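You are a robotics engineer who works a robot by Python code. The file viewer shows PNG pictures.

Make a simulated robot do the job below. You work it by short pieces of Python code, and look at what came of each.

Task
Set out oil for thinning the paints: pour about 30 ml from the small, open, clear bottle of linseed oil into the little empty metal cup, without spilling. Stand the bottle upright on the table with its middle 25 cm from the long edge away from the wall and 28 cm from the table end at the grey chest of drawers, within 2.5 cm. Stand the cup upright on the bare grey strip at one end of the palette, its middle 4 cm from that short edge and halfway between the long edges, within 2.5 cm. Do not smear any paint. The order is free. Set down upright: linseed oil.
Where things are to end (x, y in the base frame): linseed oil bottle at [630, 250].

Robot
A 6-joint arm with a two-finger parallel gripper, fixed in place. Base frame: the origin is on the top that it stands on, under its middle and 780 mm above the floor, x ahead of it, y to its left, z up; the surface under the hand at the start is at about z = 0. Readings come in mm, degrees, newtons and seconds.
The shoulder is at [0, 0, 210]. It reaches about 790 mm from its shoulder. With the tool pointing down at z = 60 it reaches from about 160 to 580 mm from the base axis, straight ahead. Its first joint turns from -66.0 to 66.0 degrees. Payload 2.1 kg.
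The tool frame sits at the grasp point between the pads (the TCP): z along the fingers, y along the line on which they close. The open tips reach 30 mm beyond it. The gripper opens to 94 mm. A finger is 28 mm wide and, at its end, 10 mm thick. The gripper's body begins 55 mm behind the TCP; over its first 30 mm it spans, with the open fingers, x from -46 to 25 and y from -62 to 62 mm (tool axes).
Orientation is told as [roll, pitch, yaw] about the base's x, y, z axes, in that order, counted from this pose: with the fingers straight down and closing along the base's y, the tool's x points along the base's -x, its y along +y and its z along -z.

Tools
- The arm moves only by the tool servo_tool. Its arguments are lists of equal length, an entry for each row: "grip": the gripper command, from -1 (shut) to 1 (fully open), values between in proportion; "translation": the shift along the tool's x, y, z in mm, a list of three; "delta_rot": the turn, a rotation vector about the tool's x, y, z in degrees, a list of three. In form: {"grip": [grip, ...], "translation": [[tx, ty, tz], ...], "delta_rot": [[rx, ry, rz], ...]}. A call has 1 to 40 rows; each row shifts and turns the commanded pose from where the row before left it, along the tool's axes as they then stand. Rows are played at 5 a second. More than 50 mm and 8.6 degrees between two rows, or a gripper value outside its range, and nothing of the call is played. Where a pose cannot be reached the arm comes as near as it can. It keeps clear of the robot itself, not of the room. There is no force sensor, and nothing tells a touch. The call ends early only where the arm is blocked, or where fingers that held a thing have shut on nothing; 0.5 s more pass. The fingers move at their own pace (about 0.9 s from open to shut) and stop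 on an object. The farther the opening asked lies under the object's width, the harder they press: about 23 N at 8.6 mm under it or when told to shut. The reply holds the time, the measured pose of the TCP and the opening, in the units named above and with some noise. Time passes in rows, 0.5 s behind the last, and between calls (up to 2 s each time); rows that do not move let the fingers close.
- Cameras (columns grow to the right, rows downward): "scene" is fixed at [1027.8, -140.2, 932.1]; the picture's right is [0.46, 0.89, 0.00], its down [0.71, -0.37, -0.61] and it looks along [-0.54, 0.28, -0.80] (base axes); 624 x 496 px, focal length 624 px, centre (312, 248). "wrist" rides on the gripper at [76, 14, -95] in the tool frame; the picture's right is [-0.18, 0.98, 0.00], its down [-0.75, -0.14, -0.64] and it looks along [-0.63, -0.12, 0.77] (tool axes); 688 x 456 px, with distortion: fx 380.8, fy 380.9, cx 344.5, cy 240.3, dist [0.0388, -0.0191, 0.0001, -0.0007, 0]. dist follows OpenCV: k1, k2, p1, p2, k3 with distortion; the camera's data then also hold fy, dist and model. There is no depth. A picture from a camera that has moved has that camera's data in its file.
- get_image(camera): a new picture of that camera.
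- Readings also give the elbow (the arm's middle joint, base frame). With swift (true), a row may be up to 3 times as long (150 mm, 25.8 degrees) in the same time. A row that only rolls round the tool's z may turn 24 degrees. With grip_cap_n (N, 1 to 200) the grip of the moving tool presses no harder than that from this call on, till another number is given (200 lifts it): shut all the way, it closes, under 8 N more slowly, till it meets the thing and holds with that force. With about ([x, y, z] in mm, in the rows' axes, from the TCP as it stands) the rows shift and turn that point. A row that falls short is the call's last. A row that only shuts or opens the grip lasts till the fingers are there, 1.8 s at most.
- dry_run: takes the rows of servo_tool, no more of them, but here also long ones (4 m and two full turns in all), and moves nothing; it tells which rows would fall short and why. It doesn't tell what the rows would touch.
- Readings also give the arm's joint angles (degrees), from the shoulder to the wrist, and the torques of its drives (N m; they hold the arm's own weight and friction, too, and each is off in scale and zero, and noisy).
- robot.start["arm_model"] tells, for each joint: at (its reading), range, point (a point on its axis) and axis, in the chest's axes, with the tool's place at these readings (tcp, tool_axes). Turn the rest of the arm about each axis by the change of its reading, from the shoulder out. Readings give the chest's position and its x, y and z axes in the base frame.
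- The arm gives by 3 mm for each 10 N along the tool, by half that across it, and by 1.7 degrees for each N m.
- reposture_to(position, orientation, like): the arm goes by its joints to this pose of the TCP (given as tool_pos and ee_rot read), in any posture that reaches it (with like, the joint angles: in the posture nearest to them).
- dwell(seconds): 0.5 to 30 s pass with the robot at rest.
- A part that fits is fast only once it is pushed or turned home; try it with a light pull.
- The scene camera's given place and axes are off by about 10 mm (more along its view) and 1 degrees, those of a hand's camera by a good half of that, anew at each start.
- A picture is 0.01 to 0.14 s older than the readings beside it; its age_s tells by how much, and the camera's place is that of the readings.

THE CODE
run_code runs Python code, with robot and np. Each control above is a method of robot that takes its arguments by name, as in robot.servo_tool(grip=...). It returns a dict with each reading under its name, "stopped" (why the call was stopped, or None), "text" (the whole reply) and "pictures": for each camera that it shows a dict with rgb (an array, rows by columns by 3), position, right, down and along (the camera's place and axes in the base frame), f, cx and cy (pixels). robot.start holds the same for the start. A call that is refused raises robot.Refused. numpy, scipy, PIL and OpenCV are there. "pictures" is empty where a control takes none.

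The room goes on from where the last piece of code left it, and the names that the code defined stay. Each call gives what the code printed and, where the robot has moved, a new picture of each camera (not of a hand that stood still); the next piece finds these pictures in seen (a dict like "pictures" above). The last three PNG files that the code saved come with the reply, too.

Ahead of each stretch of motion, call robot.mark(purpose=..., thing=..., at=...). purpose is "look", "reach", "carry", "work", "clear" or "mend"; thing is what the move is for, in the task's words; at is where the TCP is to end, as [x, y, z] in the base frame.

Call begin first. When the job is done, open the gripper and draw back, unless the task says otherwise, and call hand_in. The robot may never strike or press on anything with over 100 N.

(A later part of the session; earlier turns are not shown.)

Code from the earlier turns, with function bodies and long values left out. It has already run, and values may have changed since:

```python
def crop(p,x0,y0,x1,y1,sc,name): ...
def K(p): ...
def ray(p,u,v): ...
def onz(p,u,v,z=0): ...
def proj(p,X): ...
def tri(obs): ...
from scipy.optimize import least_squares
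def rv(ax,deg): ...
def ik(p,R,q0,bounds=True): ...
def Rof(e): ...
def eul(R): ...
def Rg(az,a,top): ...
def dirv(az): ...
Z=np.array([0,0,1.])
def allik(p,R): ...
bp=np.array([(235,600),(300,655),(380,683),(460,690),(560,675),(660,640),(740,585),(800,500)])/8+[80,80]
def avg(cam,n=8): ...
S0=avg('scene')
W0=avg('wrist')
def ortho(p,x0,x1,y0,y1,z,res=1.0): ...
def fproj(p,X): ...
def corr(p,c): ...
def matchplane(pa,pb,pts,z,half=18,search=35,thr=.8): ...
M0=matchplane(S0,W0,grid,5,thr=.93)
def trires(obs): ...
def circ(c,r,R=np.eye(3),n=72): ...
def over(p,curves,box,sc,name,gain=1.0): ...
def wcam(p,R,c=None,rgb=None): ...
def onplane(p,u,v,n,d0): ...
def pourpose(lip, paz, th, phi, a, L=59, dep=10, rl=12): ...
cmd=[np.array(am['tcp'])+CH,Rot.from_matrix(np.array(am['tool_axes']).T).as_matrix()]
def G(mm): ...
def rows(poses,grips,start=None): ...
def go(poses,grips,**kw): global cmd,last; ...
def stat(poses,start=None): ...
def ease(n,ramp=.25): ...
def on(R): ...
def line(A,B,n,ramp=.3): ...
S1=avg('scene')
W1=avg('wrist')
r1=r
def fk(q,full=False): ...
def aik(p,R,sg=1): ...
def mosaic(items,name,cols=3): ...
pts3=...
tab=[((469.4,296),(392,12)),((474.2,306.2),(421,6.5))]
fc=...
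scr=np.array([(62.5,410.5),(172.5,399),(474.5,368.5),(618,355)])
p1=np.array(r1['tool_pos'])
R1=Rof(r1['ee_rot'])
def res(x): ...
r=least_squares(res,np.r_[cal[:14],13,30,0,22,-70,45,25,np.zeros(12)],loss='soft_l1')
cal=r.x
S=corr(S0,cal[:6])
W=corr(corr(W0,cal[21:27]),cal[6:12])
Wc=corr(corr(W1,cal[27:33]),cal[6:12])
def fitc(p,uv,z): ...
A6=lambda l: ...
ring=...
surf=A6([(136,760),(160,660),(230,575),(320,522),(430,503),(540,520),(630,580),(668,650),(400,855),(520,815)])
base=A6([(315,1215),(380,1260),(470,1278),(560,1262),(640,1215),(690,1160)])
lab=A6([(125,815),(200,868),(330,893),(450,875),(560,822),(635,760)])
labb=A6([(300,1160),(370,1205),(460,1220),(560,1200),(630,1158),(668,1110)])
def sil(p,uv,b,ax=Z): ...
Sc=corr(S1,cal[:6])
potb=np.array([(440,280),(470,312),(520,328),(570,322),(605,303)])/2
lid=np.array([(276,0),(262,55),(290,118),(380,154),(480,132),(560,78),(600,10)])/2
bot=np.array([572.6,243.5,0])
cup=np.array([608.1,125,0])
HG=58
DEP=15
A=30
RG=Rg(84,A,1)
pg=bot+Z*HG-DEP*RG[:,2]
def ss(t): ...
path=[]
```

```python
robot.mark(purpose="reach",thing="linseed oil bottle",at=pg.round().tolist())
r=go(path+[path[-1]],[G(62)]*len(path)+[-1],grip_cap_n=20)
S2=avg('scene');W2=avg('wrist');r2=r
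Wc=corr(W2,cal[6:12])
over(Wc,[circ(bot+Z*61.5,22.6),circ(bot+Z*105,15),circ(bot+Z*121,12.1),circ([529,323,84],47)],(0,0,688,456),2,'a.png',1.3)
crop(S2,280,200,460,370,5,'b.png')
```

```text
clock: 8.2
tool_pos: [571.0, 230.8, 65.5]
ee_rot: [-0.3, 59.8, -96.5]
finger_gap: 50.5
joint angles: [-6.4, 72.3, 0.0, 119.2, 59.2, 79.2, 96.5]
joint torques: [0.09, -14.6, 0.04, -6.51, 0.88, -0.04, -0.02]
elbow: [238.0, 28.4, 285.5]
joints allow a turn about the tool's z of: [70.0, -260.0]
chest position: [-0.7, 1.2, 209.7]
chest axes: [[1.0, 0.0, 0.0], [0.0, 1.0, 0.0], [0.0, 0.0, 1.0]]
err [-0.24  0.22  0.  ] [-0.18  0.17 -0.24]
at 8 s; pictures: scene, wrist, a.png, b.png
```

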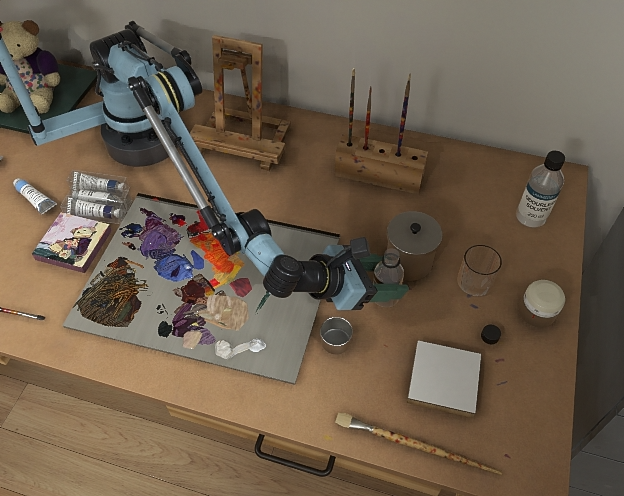

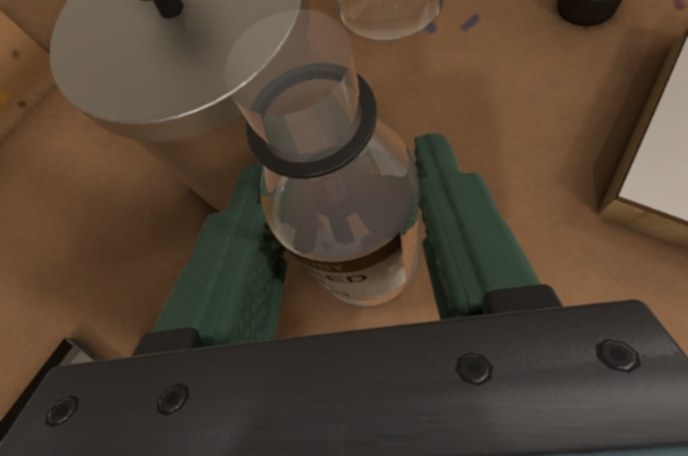

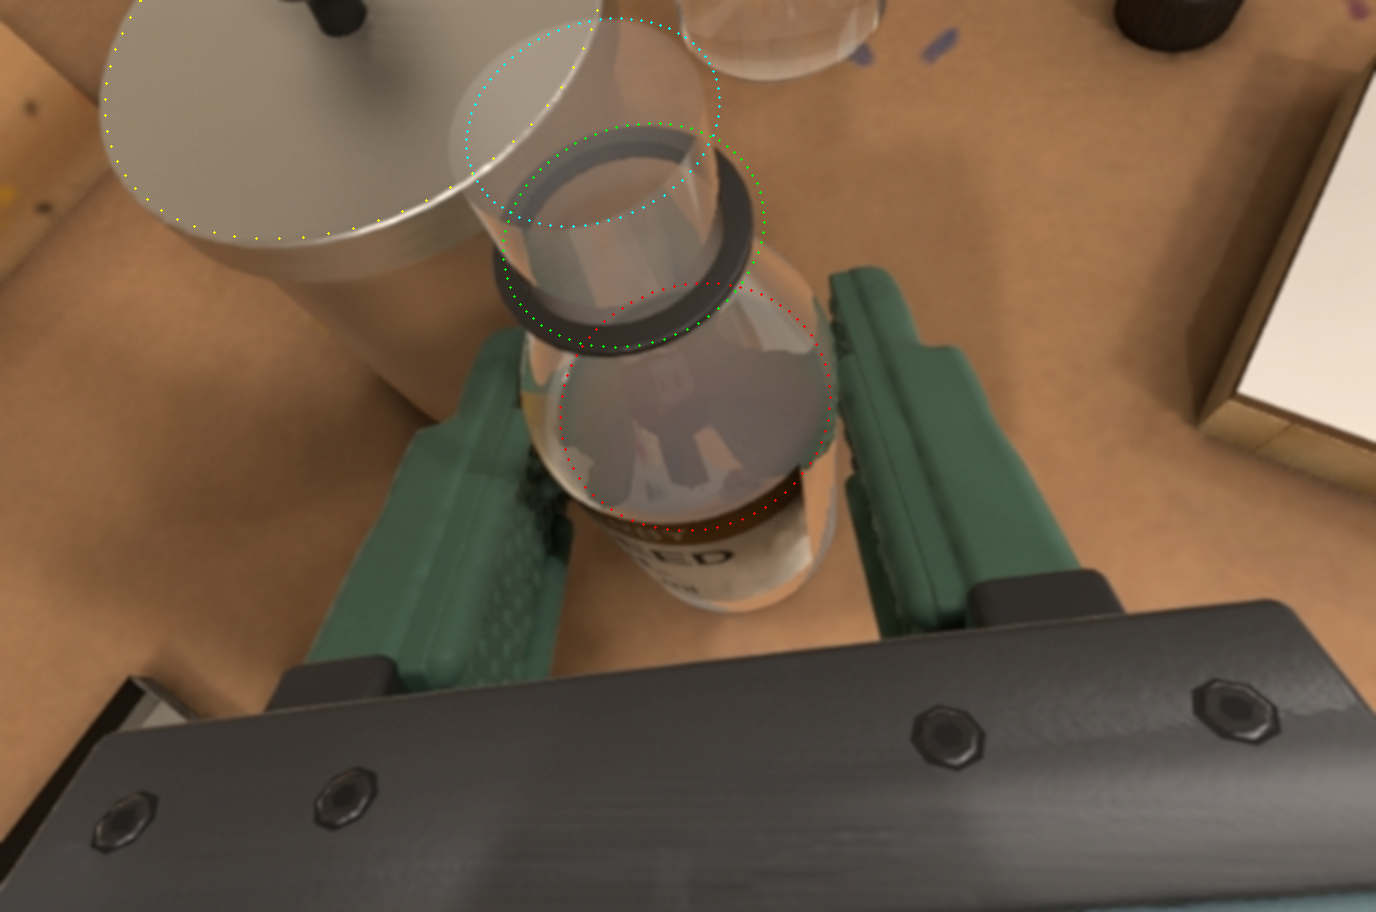

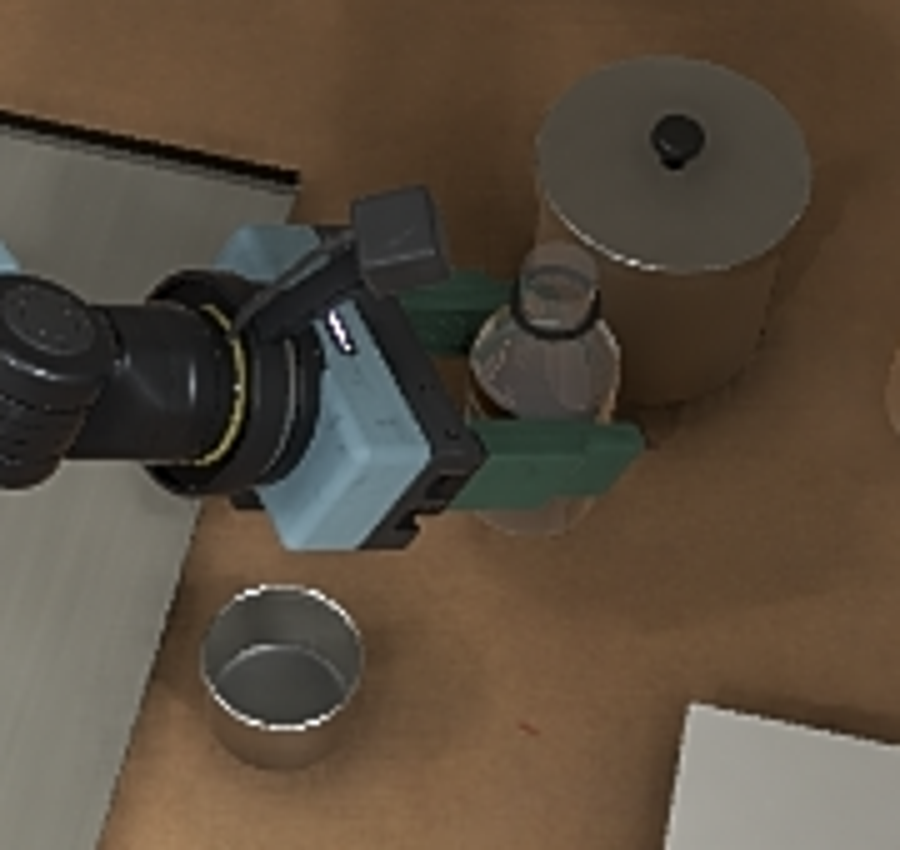

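```python
ring2=np.array([(494,262),(520,322),(605,357),(690,332),(740,280),(754,215),(722,150),(645,125),(560,148),(510,200)])/2
mouth2=np.array([(449,140),(465,88),(520,38),(595,18),(660,32),(700,75)])/2
base2=np.array([(672,592),(735,613),(790,597),(825,558)])/2
for z in (103,105,107): print(fitc(Wc,ring2,z))
for z in (119,121,123): print(fitc(Wc,mouth2,z))
print(fitc(Wc,base2,1))
hs=np.arange(2.25,121,.5);rs=np.interp(hs,[0,76,80,99,121],[22.6,22.6,21.5,10.6,10.6])
def Vol(th,head=0):
    t=np.radians(th); x0=10.6-((121-hs)*np.cos(t)+head)/np.sin(t)  # liquid where x>x0
    u=np.clip(x0/rs,-1,1);return np.sum(rs**2*(np.arccos(u)-u*np.sqrt(1-u*u)))*.5/1000
print('V0',np.pi*22.6**2*59.5/1000)
for th in range(70,90): print(th,round(Vol(th),1),round(Vol(th,1),1))
```

```text
(array([571.27, 244.93,  15.74]), np.float64(0.21))
(array([571.48, 243.23,  15.3 ]), np.float64(0.2))
(array([571.69, 241.54,  14.86]), np.float64(0.2))
(array([570.68, 246.44,  12.75]), np.float64(0.11))
(array([570.97, 244.2 ,  12.28]), np.float64(0.1))
(array([571.26, 241.96,  11.82]), np.float64(0.1))
(array([573.11, 242.49,  23.63]), np.float64(0.04))
V0 95.47369189297761
70 122.1 124.8
71 119.4 122.3
72 116.4 119.6
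73 113.1 116.4
74 109.3 112.9
75 105.0 108.9
76 100.4 104.4
77 95.5 99.7
78 90.5 94.7
79 85.3 89.6
80 80.0 84.4
81 74.7 79.1
82 69.4 73.8
83 64.1 68.4
84 58.8 63.1
85 53.5 57.7
86 48.3 52.5
87 43.2 47.3
88 38.2 42.2
89 33.3 37.2
at 8 s; pictures: none, as the robot has not moved
```

```python
from scipy.interpolate import PchipInterpolator as PC
p2=np.array(r2['tool_pos']);R2=Rof(r2['ee_rot'])
MOUTH=R2.T@(np.array([571.05,243.6,121.4])-p2);BASE=R2.T@(np.array([572.3,243,0])-p2);AXT=(MOUTH-BASE)/np.linalg.norm(MOUTH-BASE)
print(MOUTH,BASE,AXT,RG.T@Z)
PAZ=140;PD=RG.T@dirv(PAZ);LIP=MOUTH+11.5*PD
def boxpts(x,y,z,st=6):
    g=[np.linspace(a,b,max(2,int((b-a)/st)+1)) for a,b in(x,y,z)];return np.stack(np.meshgrid(*g),-1).reshape(-1,3)
def hand(gap):
    h=gap/2
    return np.vstack([boxpts((-14,14),(h,h+10),(0,30)),boxpts((-14,14),(-h-10,-h),(0,30)),boxpts((-15,15),(h,h+17),(-55,8)),boxpts((-15,15),(-h-17,-h),(-55,8)),boxpts((-25,25),(-62,62),(-85,-55)),boxpts((-46,0),(-22,22),(-125,-55)),boxpts((-36,36),(-55,55),(-125,-80)),boxpts((-42,42),(-42,42),(-235,-125),10),boxpts((55,105),(-8,36),(-125,-85))])
Bb=RG.T
botpts=np.vstack([circ(BASE+AXT*h,np.interp(h,[0,78,99,102,107,108,121.4],[25,25,13,15.3,15.3,12.2,12.2]),Bb,36) for h in np.linspace(0,121.4,42)])
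def dcyl(P,c,r,h):
    dr=np.linalg.norm(P[:,:2]-c[:2],axis=1)-r;dz=P[:,2]-h
    return (np.hypot(np.maximum(dr,0),np.maximum(dz,0))+np.minimum(np.maximum(dr,dz),0)).min()
pot=np.array([529,323,0.])
def chk(path,pts,ex=None):
    for p,R in path:
        P=p+pts@R.T;print(p.round(),'tilt %.1f'%np.degrees(np.arccos((R@AXT)[2])),'z %.0f cup %.0f pot %.0f'%(P[:,2].min(),dcyl(P,cup,26.5,35),dcyl(P,pot,47,86)),aik(p,R).round(),ex(P) if ex else '')
def tilted(lip,th,R0_=None):
    R=rv(np.cross(Z,dirv(PAZ)),th)@RG;return (np.array(lip,float)-R@LIP,R)
LC=cup-5*dirv(PAZ)
pe,Re=tilted(LC+Z*76,68);print(pe)
kt=[0,.14,.32,.6,.82,1]
kp=np.array([[*pg,0],[pg[0]+3,pg[1]-8,92,0],[586,200,118,8],[622,132,122,34],[643,93,104,55],[*pe,68]])
f=PC(kt,kp);path=[(v[:3],rv(np.cross(Z,dirv(PAZ)),v[3])@RG) for v in f(ease(24,.25))]
HB=np.vstack([hand(50),botpts]);chk(path,HB);stat(path)
print();chk([tilted(LC+Z*z,th) for z,th in[(68,72),(63,76),(60,80),(58,84)]],HB)
print(robot.dry_run(**rows(path+[tilted(LC+Z*58,85)],-1))['text'])
```

```text
[ 54.71  -1.49 -17.11] [-50.44   0.14  43.55] [ 0.87 -0.01 -0.5 ] [ 0.87  0.   -0.5 ]
[651.18  76.37  73.35]
[571. 230.  66.] tilt 0.8 z 1 cup 23 pot 10 [ -6.  72. 119.  59.  79.  96.] 
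[571. 230.  69.] tilt 0.8 z 4 cup 25 pot 11 [ -6.  72. 119.  59.  79.  96.] 
[572. 229.  74.] tilt 0.8 z 9 cup 29 pot 12 [ -6.  71. 118.  59.  79.  96.] 
[572. 227.  80.] tilt 0.8 z 15 cup 34 pot 14 [ -6.  71. 117.  59.  80.  96.] 
[573. 224.  88.] tilt 0.8 z 22 cup 41 pot 17 [ -6.  70. 116.  59.  80.  96.] 
[575. 220.  97.] tilt 1.0 z 31 cup 50 pot 22 [ -5.  69. 115.  59.  80.  96.] 
[578. 214. 107.] tilt 3.0 z 40 cup 52 pot 32 [ -5.  67. 113.  58.  80.  94.] 
[583. 207. 115.] tilt 6.1 z 47 cup 44 pot 42 [ -5.  65. 112.  56.  79.  92.] 
[587. 198. 118.] tilt 9.5 z 49 cup 35 pot 52 [ -4.  64. 111.  54.  78.  90.] 
[593. 186. 120.] tilt 13.7 z 49 cup 26 pot 64 [ -3.  63. 110.  52.  77.  87.] 
[601. 172. 121.] tilt 18.9 z 49 cup 20 pot 80 [ -3.  62. 109.  50.  75.  83.] 
[609. 157. 121.] tilt 24.5 z 49 cup 16 pot 97 [ -2.  61. 109.  47.  73.  79.] 
[617. 142. 122.] tilt 30.3 z 49 cup 14 pot 115 [ -1.  60. 109.  44.  70.  76.] 
[623. 130. 122.] tilt 35.7 z 50 cup 15 pot 131 [ -1.  59. 109.  42.  67.  72.] 
[629. 119. 120.] tilt 41.2 z 49 cup 21 pot 143 [ -1.  58. 111.  40.  64.  69.] 
[635. 108. 115.] tilt 46.7 z 47 cup 30 pot 148 [ -0.  57. 112.  37.  61.  66.] 
[640.  99. 109.] tilt 52.0 z 43 cup 28 pot 153 [ -0.  57. 114.  35.  58.  63.] 
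[644.  91. 102.] tilt 56.7 z 40 cup 25 pot 157 [ -0.  56. 117.  34.  55.  61.] 
[647.  86.  95.] tilt 60.7 z 35 cup 19 pot 157 [ -0.  57. 119.  32.  52.  59.] 
[649.  82.  88.] tilt 63.7 z 30 cup 16 pot 152 [ -0.  57. 121.  31.  50.  57.] 
[650.  79.  82.] tilt 66.0 z 26 cup 18 pot 149 [ -0.  58. 123.  31.  49.  56.] 
[651.  77.  77.] tilt 67.5 z 22 cup 18 pot 147 [ -0.  58. 124.  30.  48.  55.] 
[651.  77.  74.] tilt 68.4 z 20 cup 18 pot 145 [ -0.  58. 125.  30.  47.  55.] 
[651.  76.  73.] tilt 68.6 z 19 cup 19 pot 145 [ -0.  58. 125.  30.  47.  55.] 
24 max 17.172304226107403 5.75478622610862

[651.  76.  69.] tilt 72.6 z 19 cup 17 pot 139 [ -1.  58. 127.  28.  44.  54.] 
[651.  77.  69.] tilt 76.6 z 22 cup 16 pot 134 [ -2.  58. 129.  26.  41.  52.] 
[651.  77.  70.] tilt 80.6 z 22 cup 16 pot 129 [ -2.  57. 131.  24.  38.  51.] 
[650.  77.  72.] tilt 84.6 z 24 cup 16 pot 123 [ -3.  57. 133.  22.  35.  50.] 
every row is in reach
at 8 s; pictures: scene, wrist
```

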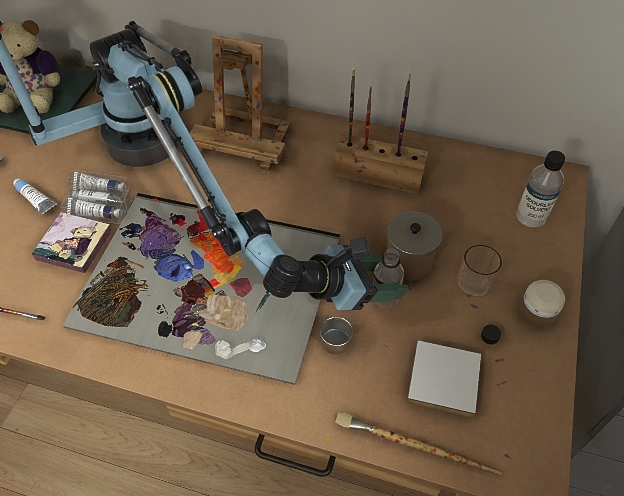

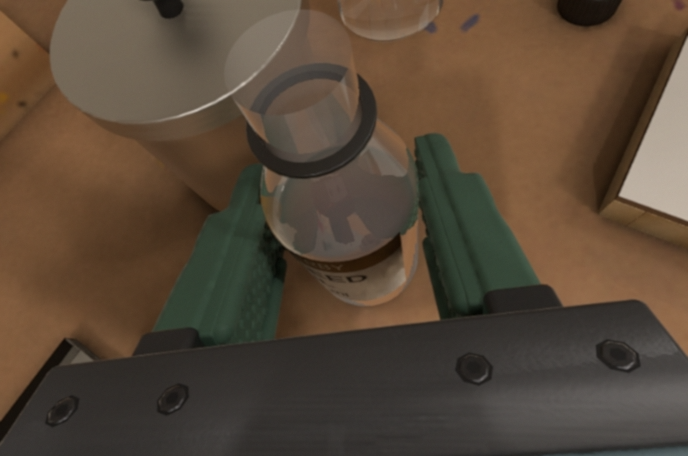

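```python
pe,Re=tilted(LC+Z*80,66)
kp=np.array([[*pg,0],[pg[0]+3,pg[1]-8,94,0],[586,200,122,8],[622,132,128,34],[643,93,107,54],[*pe,66]])
f=PC(kt,kp);path=[(v[:3],rv(np.cross(Z,dirv(PAZ)),v[3])@RG) for v in f(ease(26,.25))]
robot.mark(purpose="carry",thing="linseed oil bottle",at=pe.round().tolist())
r3=go(path,-1)
def look(lv=None):
    global Sx,Wx
    Sx=corr(avg('scene'),cal[:6]);Wx=corr(avg('wrist'),cal[6:12])
    p=np.array(last['tool_pos']);R=Rof(last['ee_rot']);lip=p+R@LIP;print('lip',lip,'tilt',np.degrees(np.arccos((R@AXT)[2])))
    cs=[circ(cup+Z*34.5,26),circ(cup+Z*1,23.5),circ(p+R@MOUTH,12.2,R@Bb),np.array([lip-Z*k for k in range(0,int(lip[2]),3)])]
    over(Wx,cs,(0,0,480,340),3,'a.png',1.3);over(Sx,[],(295,290,385,390),9,'b.png',1.3)
    return Sx,Wx
S3,W3=look()
```

```text
clock: 13.7
tool_pos: [651.0, 77.1, 74.8]
ee_rot: [49.6, 5.7, -64.5]
finger_gap: 50.5
joint angles: [-0.1, 58.7, 0.0, 123.6, 30.9, 48.7, 55.4]
joint torques: [0.42, -14.4, 0.04, -6.9, 0.59, -0.69, -0.01]
elbow: [212.4, -1.2, 341.0]
joints allow a turn about the tool's z of: [110.0, -220.0]
chest position: [-0.7, 1.2, 209.7]
chest axes: [[1.0, 0.0, 0.0], [0.0, 1.0, 0.0], [0.0, 0.0, 1.0]]
err [-0.09  0.65 -0.48] [0.15 0.01 0.11]
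lip [611.76 122.35  79.65] tilt 66.5393839653794
at 14 s; pictures: scene, wrist, a.png, b.png
```

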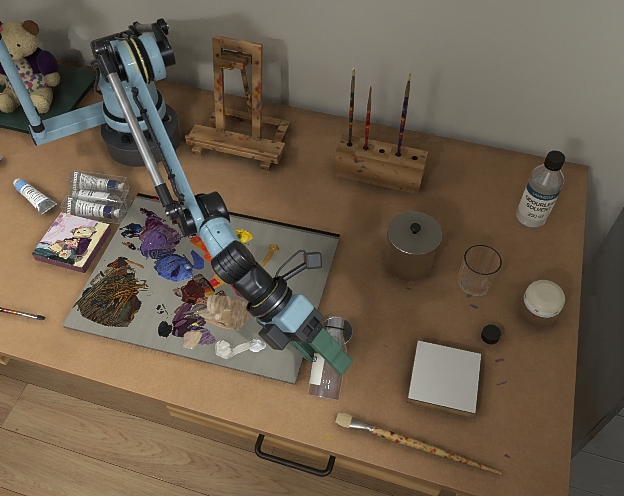

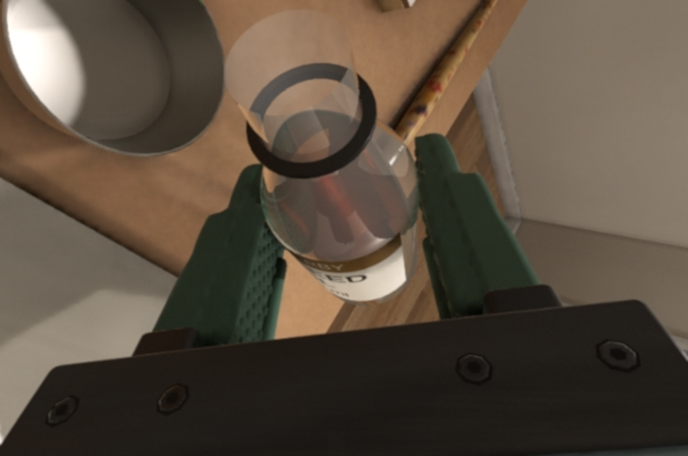

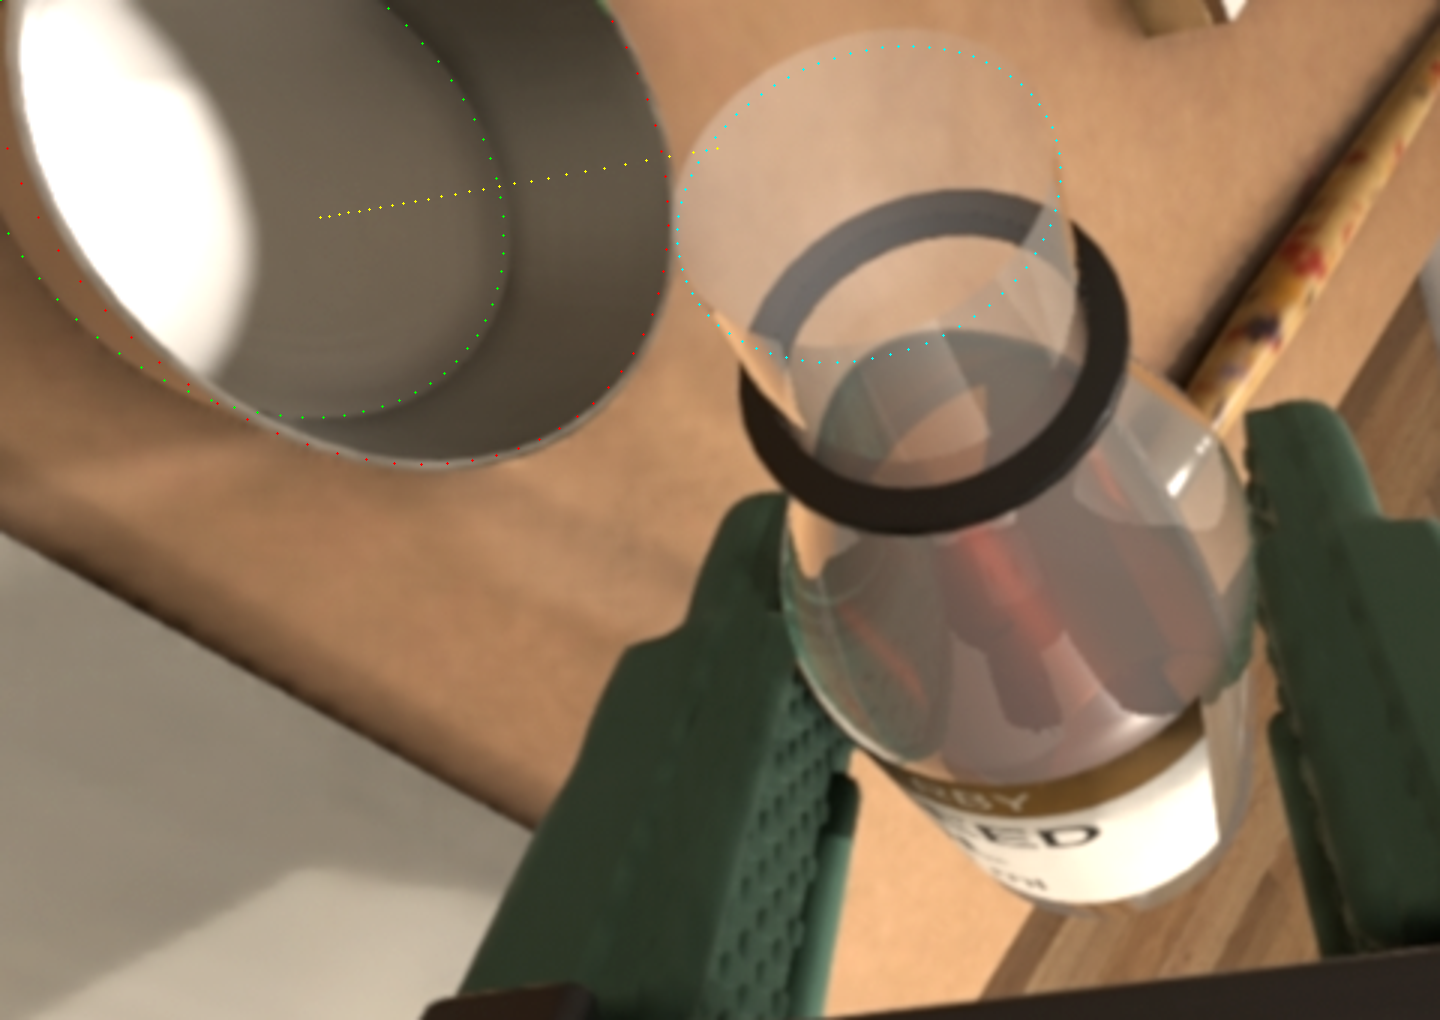

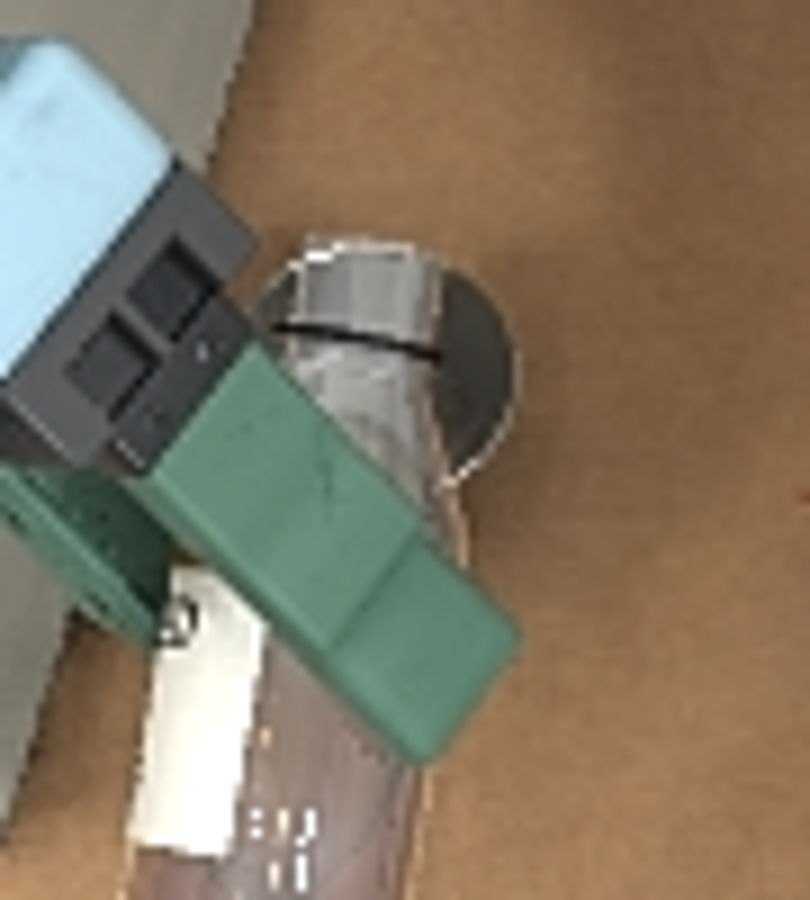

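```python
rim3=np.array([(14,40),(28,150),(80,250),(160,345),(250,415),(340,455),(430,466),(520,450),(600,405),(655,325),(673,230),(660,120),(610,10)])/3
flo3=np.array([(400,10),(465,85),(505,190),(508,270),(480,345),(410,400),(320,418),(265,412)])/3
for z in (32,34,36,38): print('rim',z,fitc(W3,rim3,z),onz(S,336.5,331.5,z))
for z in (0,2,4): print('floor',z,fitc(W3,flo3,z))
over(W3,[],(220,40,440,320),5,'a.png',1.6)
over(S3,[],(295,305,365,410),10,'b.png',1.6)
```

```text
rim 32 (array([610.02, 124.98,  26.24]), np.float64(0.16)) [607.22 125.33  32.  ]
rim 34 (array([609.3 , 124.71,  25.8 ]), np.float64(0.16)) [608.15 124.75  34.  ]
rim 36 (array([608.57, 124.44,  25.36]), np.float64(0.15)) [609.08 124.17  36.  ]
rim 38 (array([607.84, 124.17,  24.92]), np.float64(0.15)) [610.01 123.59  38.  ]
floor 0 (array([609.07, 125.31,  23.9 ]), np.float64(0.13))
floor 2 (array([608.51, 125.09,  23.58]), np.float64(0.13))
floor 4 (array([607.95, 124.87,  23.27]), np.float64(0.13))
at 14 s; pictures: a.png, b.png
```

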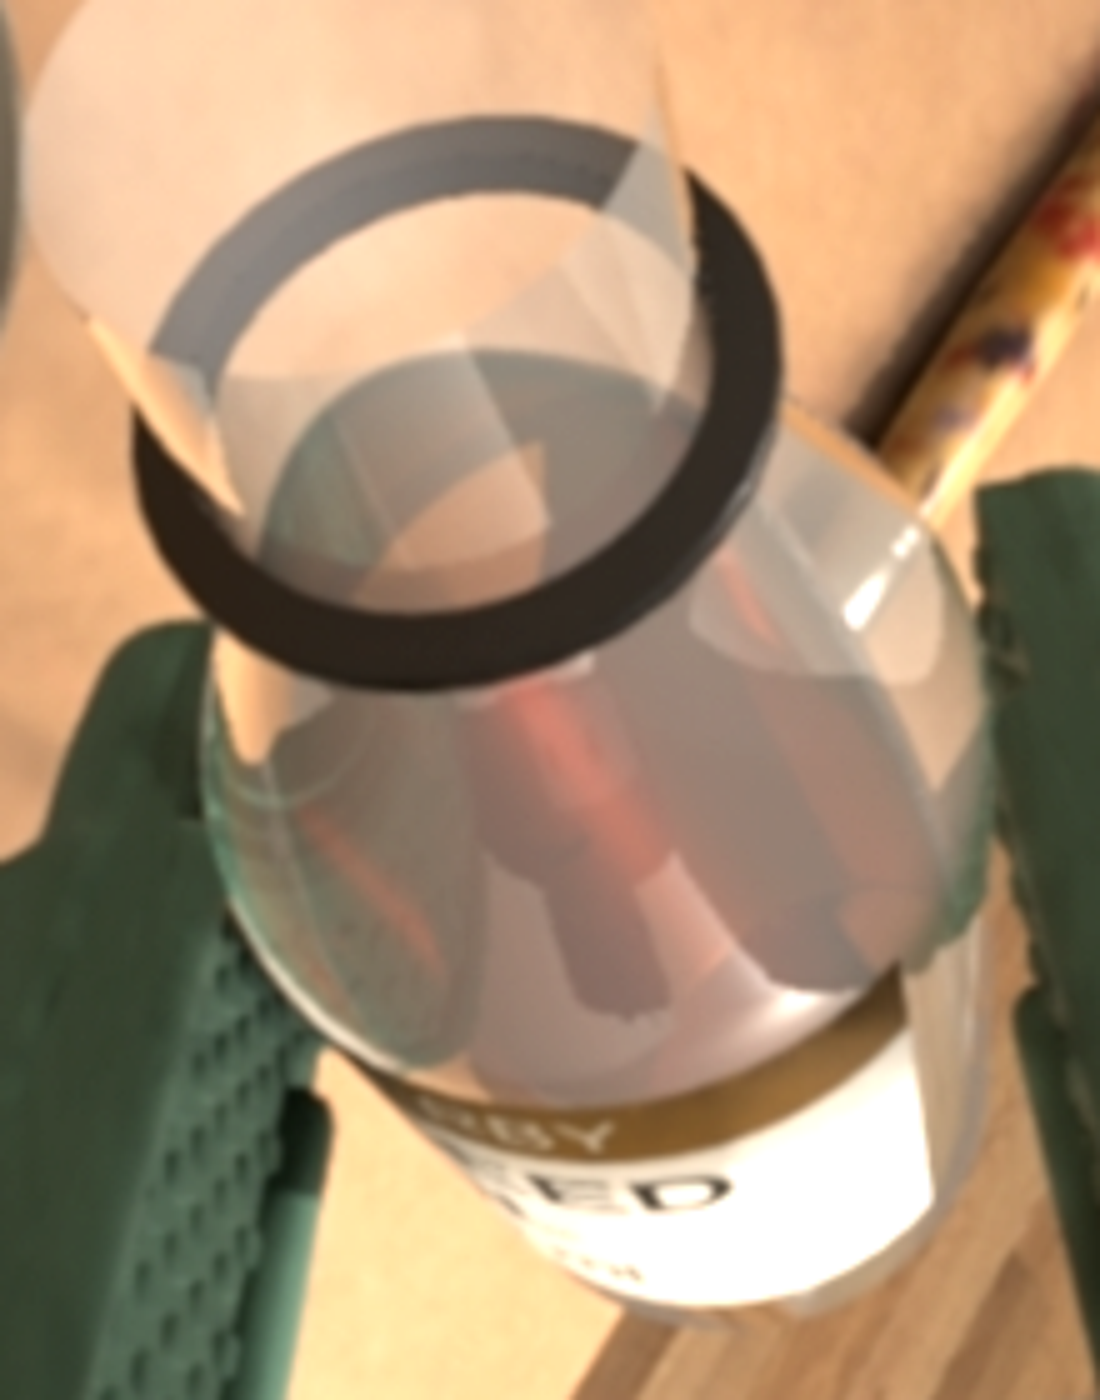

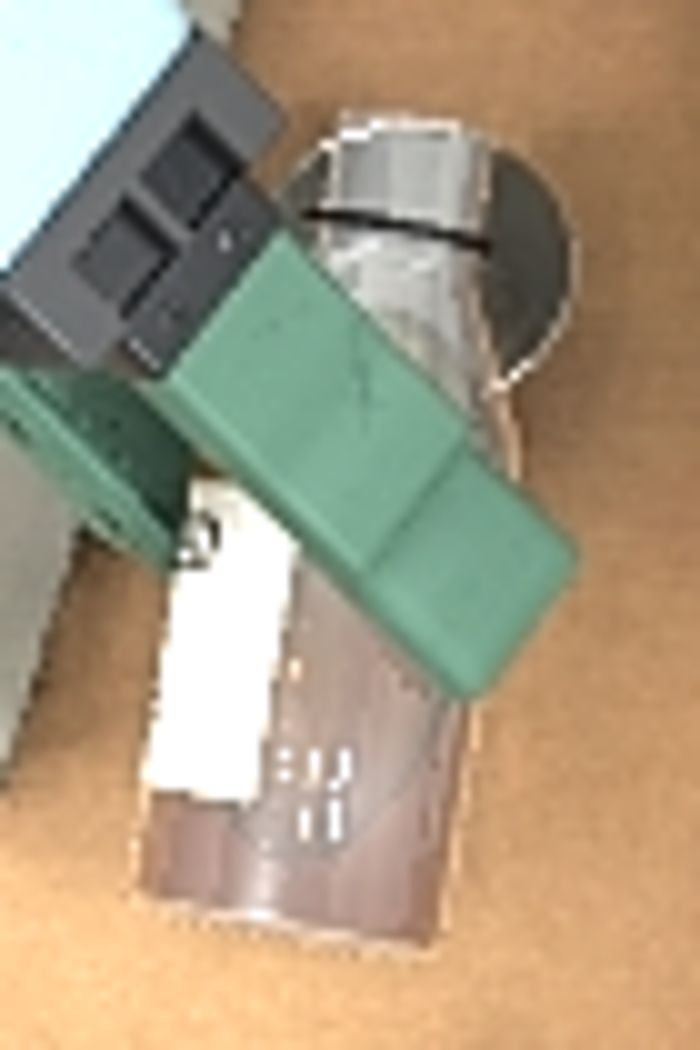

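```python
cup=np.array([608.7,124.7,0]);LC0=LC;LC=cup-4*dirv(PAZ)
cur=[LC0+Z*80,66]
def tiltto(z,th,n,hold=0):
    global cur
    l=LC+Z*z;path=[tilted(cur[0]+(l-cur[0])*t,cur[1]+(th-cur[1])*t) for t in ease(n,.3)];chk(path[-1:],HB)
    r=go(path+[path[-1]]*hold,-1);cur=[l,th];return r
robot.mark(purpose="work",thing="pour linseed oil into the metal cup",at=tilted(LC+Z*53,82)[0].round().tolist())
r4=tiltto(59,74,10)
S4,W4=look()
```

```text
[651.  77.  63.] tilt 74.6 z 14 cup 11 pot 135 [ -1.  59. 129.  27.  43.  53.] 
clock: 16.0
tool_pos: [650.9, 76.7, 61.9]
ee_rot: [52.9, -1.5, -64.5]
finger_gap: 50.5
joint angles: [-1.4, 59.3, 0.0, 129.0, 27.4, 42.8, 52.9]
joint torques: [0.21, -13.66, 0.09, -6.8, 0.45, -0.75, 0.0]
elbow: [212.7, 7.0, 338.9]
joints allow a turn about the tool's z of: [120.0, -220.0]
chest position: [-0.7, 1.2, 209.7]
chest axes: [[1.0, 0.0, 0.0], [0.0, 1.0, 0.0], [0.0, 0.0, 1.0]]
err [-0.08 -0.04 -0.66] [0.21 0.07 0.  ]
lip [611.68 122.1   58.56] tilt 74.45758201419946
at 16 s; pictures: scene, wrist, a.png, b.png
```

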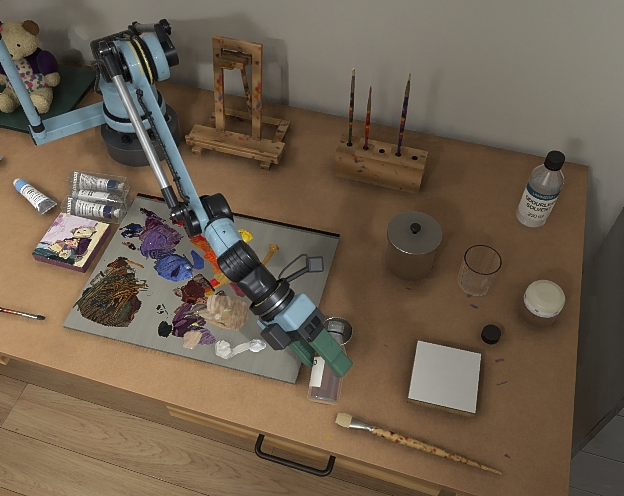

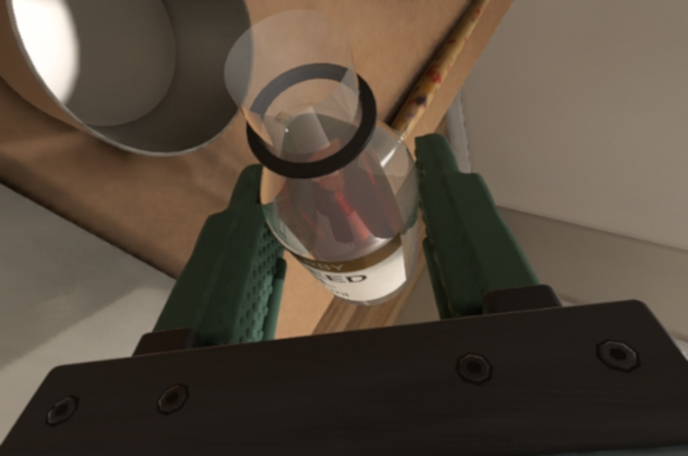

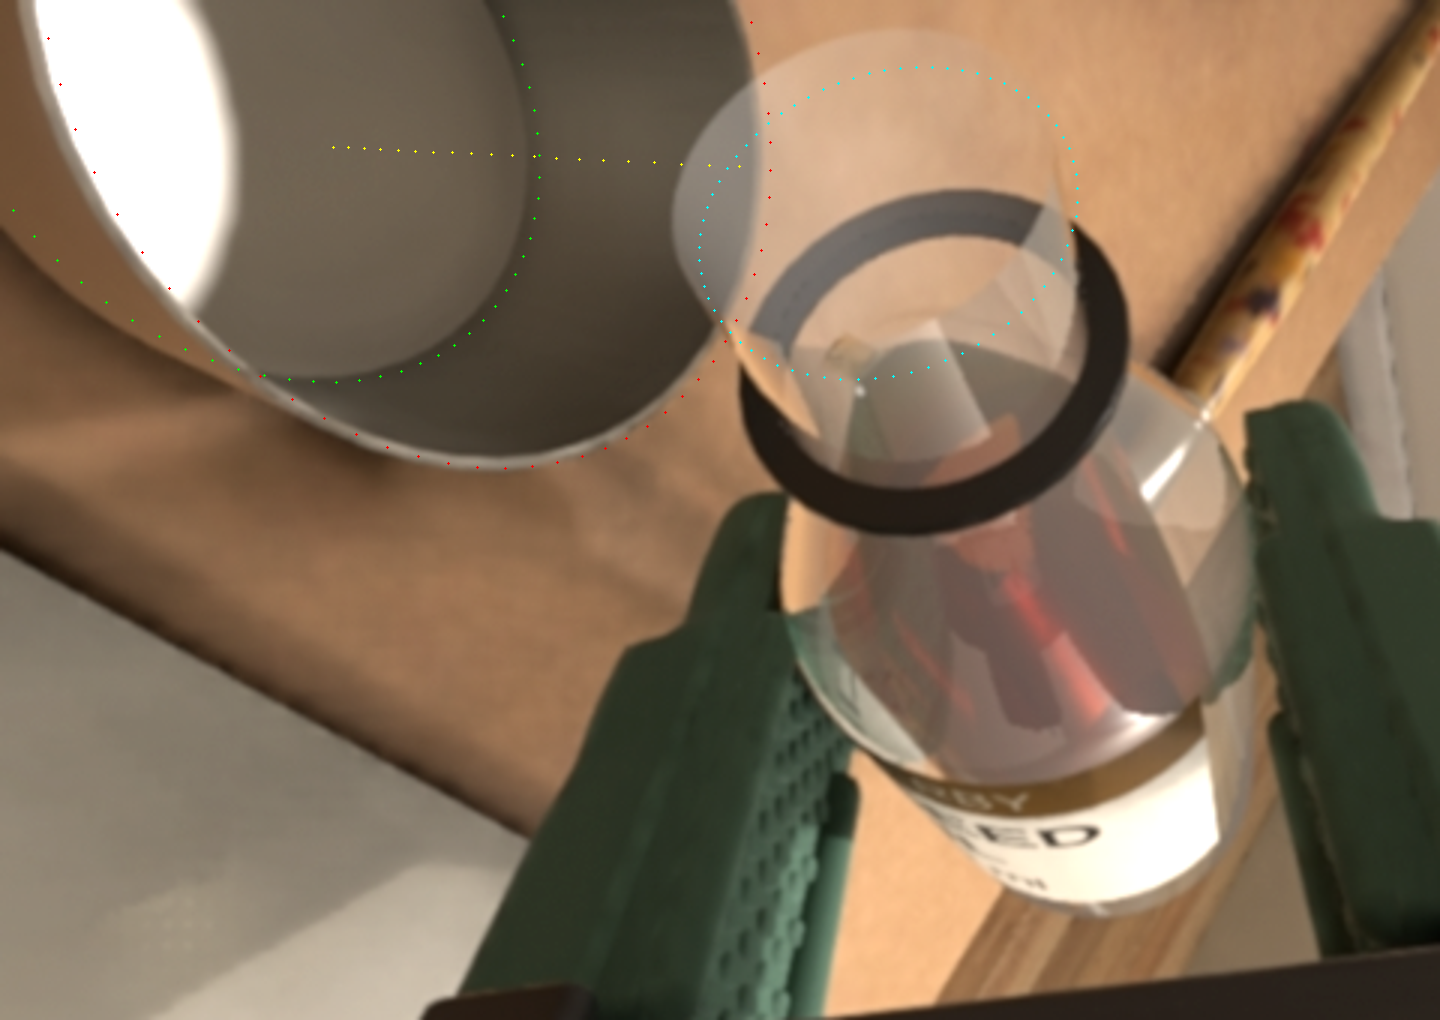

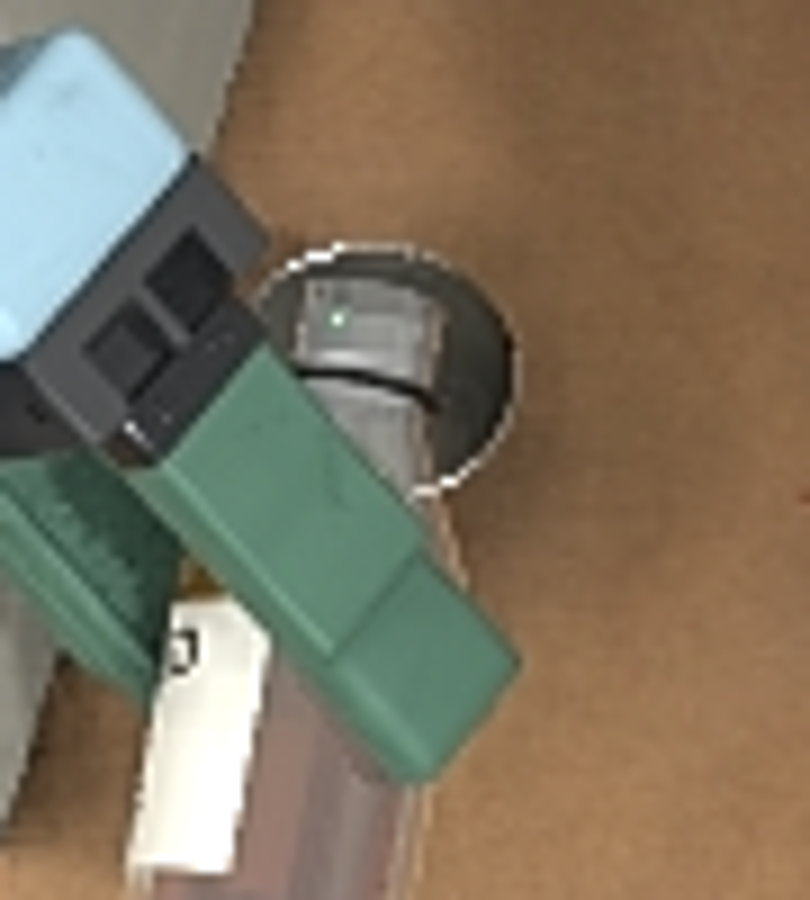

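```python
WT=wcam(np.zeros(3),np.eye(3));BT=np.stack([WT['right'],WT['down'],WT['along']],1)
def toolof(Wx):
    R=np.stack([Wx['right'],Wx['down'],Wx['along']],1)@np.linalg.inv(BT);return Wx['position']-R@WT['position'],R
for Wk,rk in ((Wc,r2),(W3,r3),(W4,r4)):
    p,R=toolof(Wk);print(p,eul(R),rk['tool_pos'],rk['ee_rot'],toolof(corr(rk['pictures']['wrist'],cal[6:12]))[0] if rk['pictures'] else None)
def look():
    global Sx,Wx
    Sx=corr(avg('scene'),cal[:6]);Wx=corr(avg('wrist'),cal[6:12])
    p,R=toolof(Wx);lip=p+R@LIP;print('lip',lip,'tilt',np.degrees(np.arccos((R@AXT)[2])))
    cs=[circ(cup+Z*35,25.6),circ(cup+Z*1.5,23.7),circ(cup+Z*18,24.5)]
    over(Wx,cs,(0,0,440,260),3,'a.png',1.5);over(Sx,[],(295,290,385,390),7,'b.png',1.3)
    return Sx,Wx
r5=tiltto(56,78.5,12)
S5,W5=look()
```

```text
[570.88 230.55  64.87] [ -0.1   59.89 -96.54] [571.0, 230.8, 65.5] [-0.3, 59.8, -96.5] None
[651.24  77.61  73.9 ] [ 49.75   5.88 -64.56] [651.0, 77.1, 74.8] [49.6, 5.7, -64.5] None
[650.04  78.12  60.64] [ 53.08  -1.42 -64.38] [650.9, 76.7, 61.9] [52.9, -1.5, -64.5] None
[651.  77.  64.] tilt 79.1 z 17 cup 11 pot 129 [ -2.  58. 131.  25.  39.  52.] 
clock: 19.3
tool_pos: [650.5, 75.6, 63.0]
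ee_rot: [54.5, -5.7, -64.4]
finger_gap: 50.5
joint angles: [-2.0, 58.5, 0.0, 130.8, 25.3, 39.7, 51.5]
joint torques: [0.17, -14.42, 0.04, -6.97, 0.36, -0.8, 0.03]
elbow: [212.5, 8.5, 343.9]
joints allow a turn about the tool's z of: [120.0, -220.0]
chest position: [-0.7, 1.2, 209.7]
chest axes: [[1.0, 0.0, 0.0], [0.0, 1.0, 0.0], [0.0, 0.0, 1.0]]
err [-0.13 -1.44 -1.19] [-0.    0.27  0.2 ]
lip [611.58 122.5   55.85] tilt 78.8610114412094
at 20 s; pictures: scene, wrist, a.png, b.png
```

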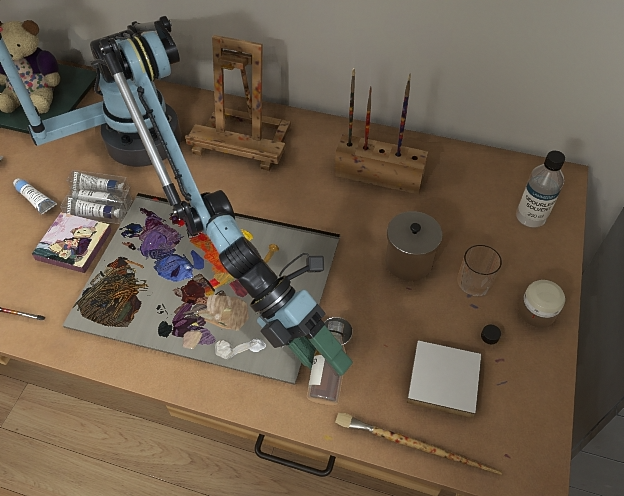

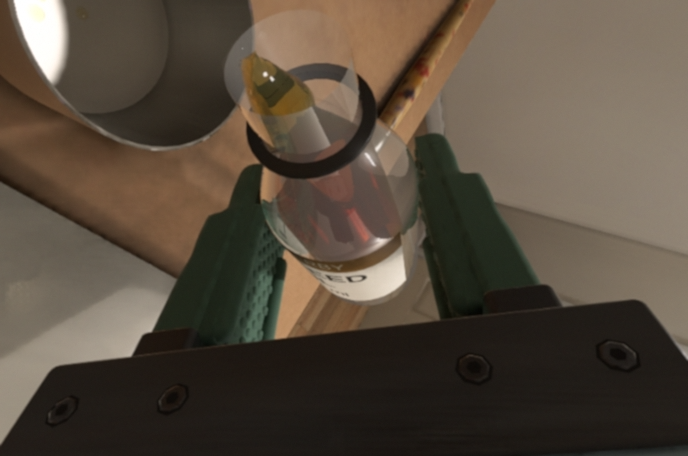

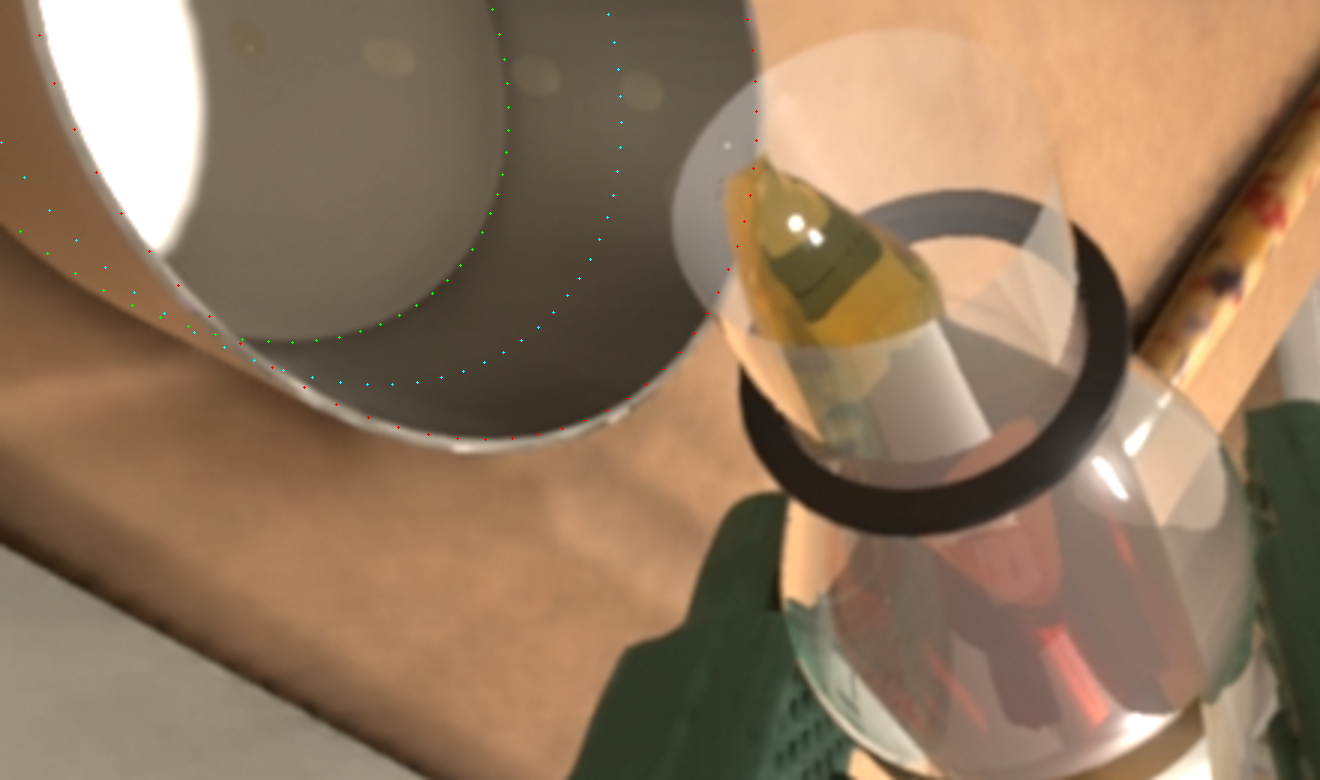

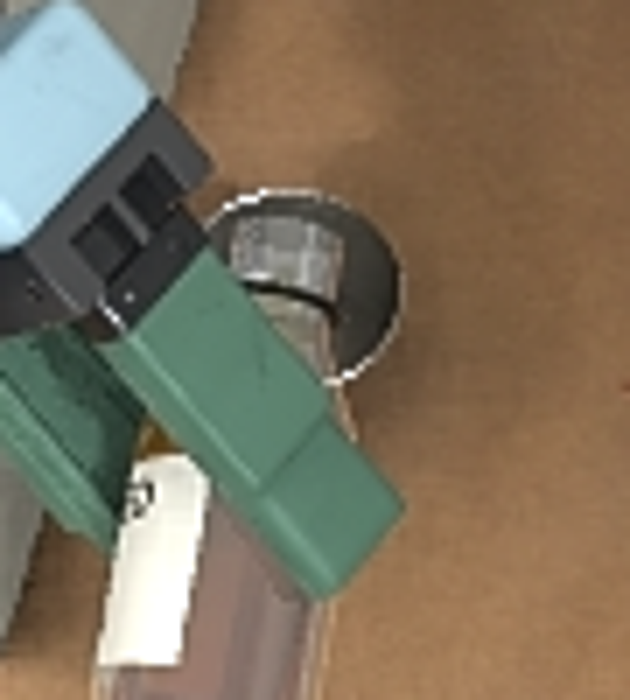

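```python
def look(n=1):
    global Sx,Wx
    Wx=corr(avg('wrist',n),cal[6:12])
    p,R=toolof(Wx);lip=p+R@LIP;print('lip',lip,'tilt',np.degrees(np.arccos((R@AXT)[2])))
    cs=[circ(cup+Z*35,25.6),circ(cup+Z*1.5,23.7),circ(cup+Z*18,24.5),circ(cup+Z*10,24.1)]
    over(Wx,cs,(0,0,440,260),3,'a.png',1.5)
    return Wx
LC=cup-7*dirv(PAZ)
r6=tiltto(55,81.5,8,4)
W6=look()
```

```text
[653.  75.  66.] tilt 82.1 z 19 cup 14 pot 127 [ -2.  58. 132.  24.  37.  51.] 
clock: 22.3
tool_pos: [652.5, 75.4, 64.6]
ee_rot: [55.8, -8.4, -64.6]
finger_gap: 50.5
joint angles: [-2.3, 58.5, 0.0, 131.8, 24.3, 37.4, 50.3]
joint torques: [0.12, -13.9, 0.09, -6.79, 0.34, -0.91, 0.0]
elbow: [211.8, 9.4, 341.8]
joints allow a turn about the tool's z of: [120.0, -220.0]
chest position: [-0.7, 1.2, 209.7]
chest axes: [[1.0, 0.0, 0.0], [0.0, 1.0, 0.0], [0.0, 0.0, 1.0]]
err [-0.04 -0.04 -1.66] [0.04 0.25 0.15]
lip [613.81 119.84  53.92] tilt 82.06848216428352
at 22 s; pictures: scene, wrist, a.png
```

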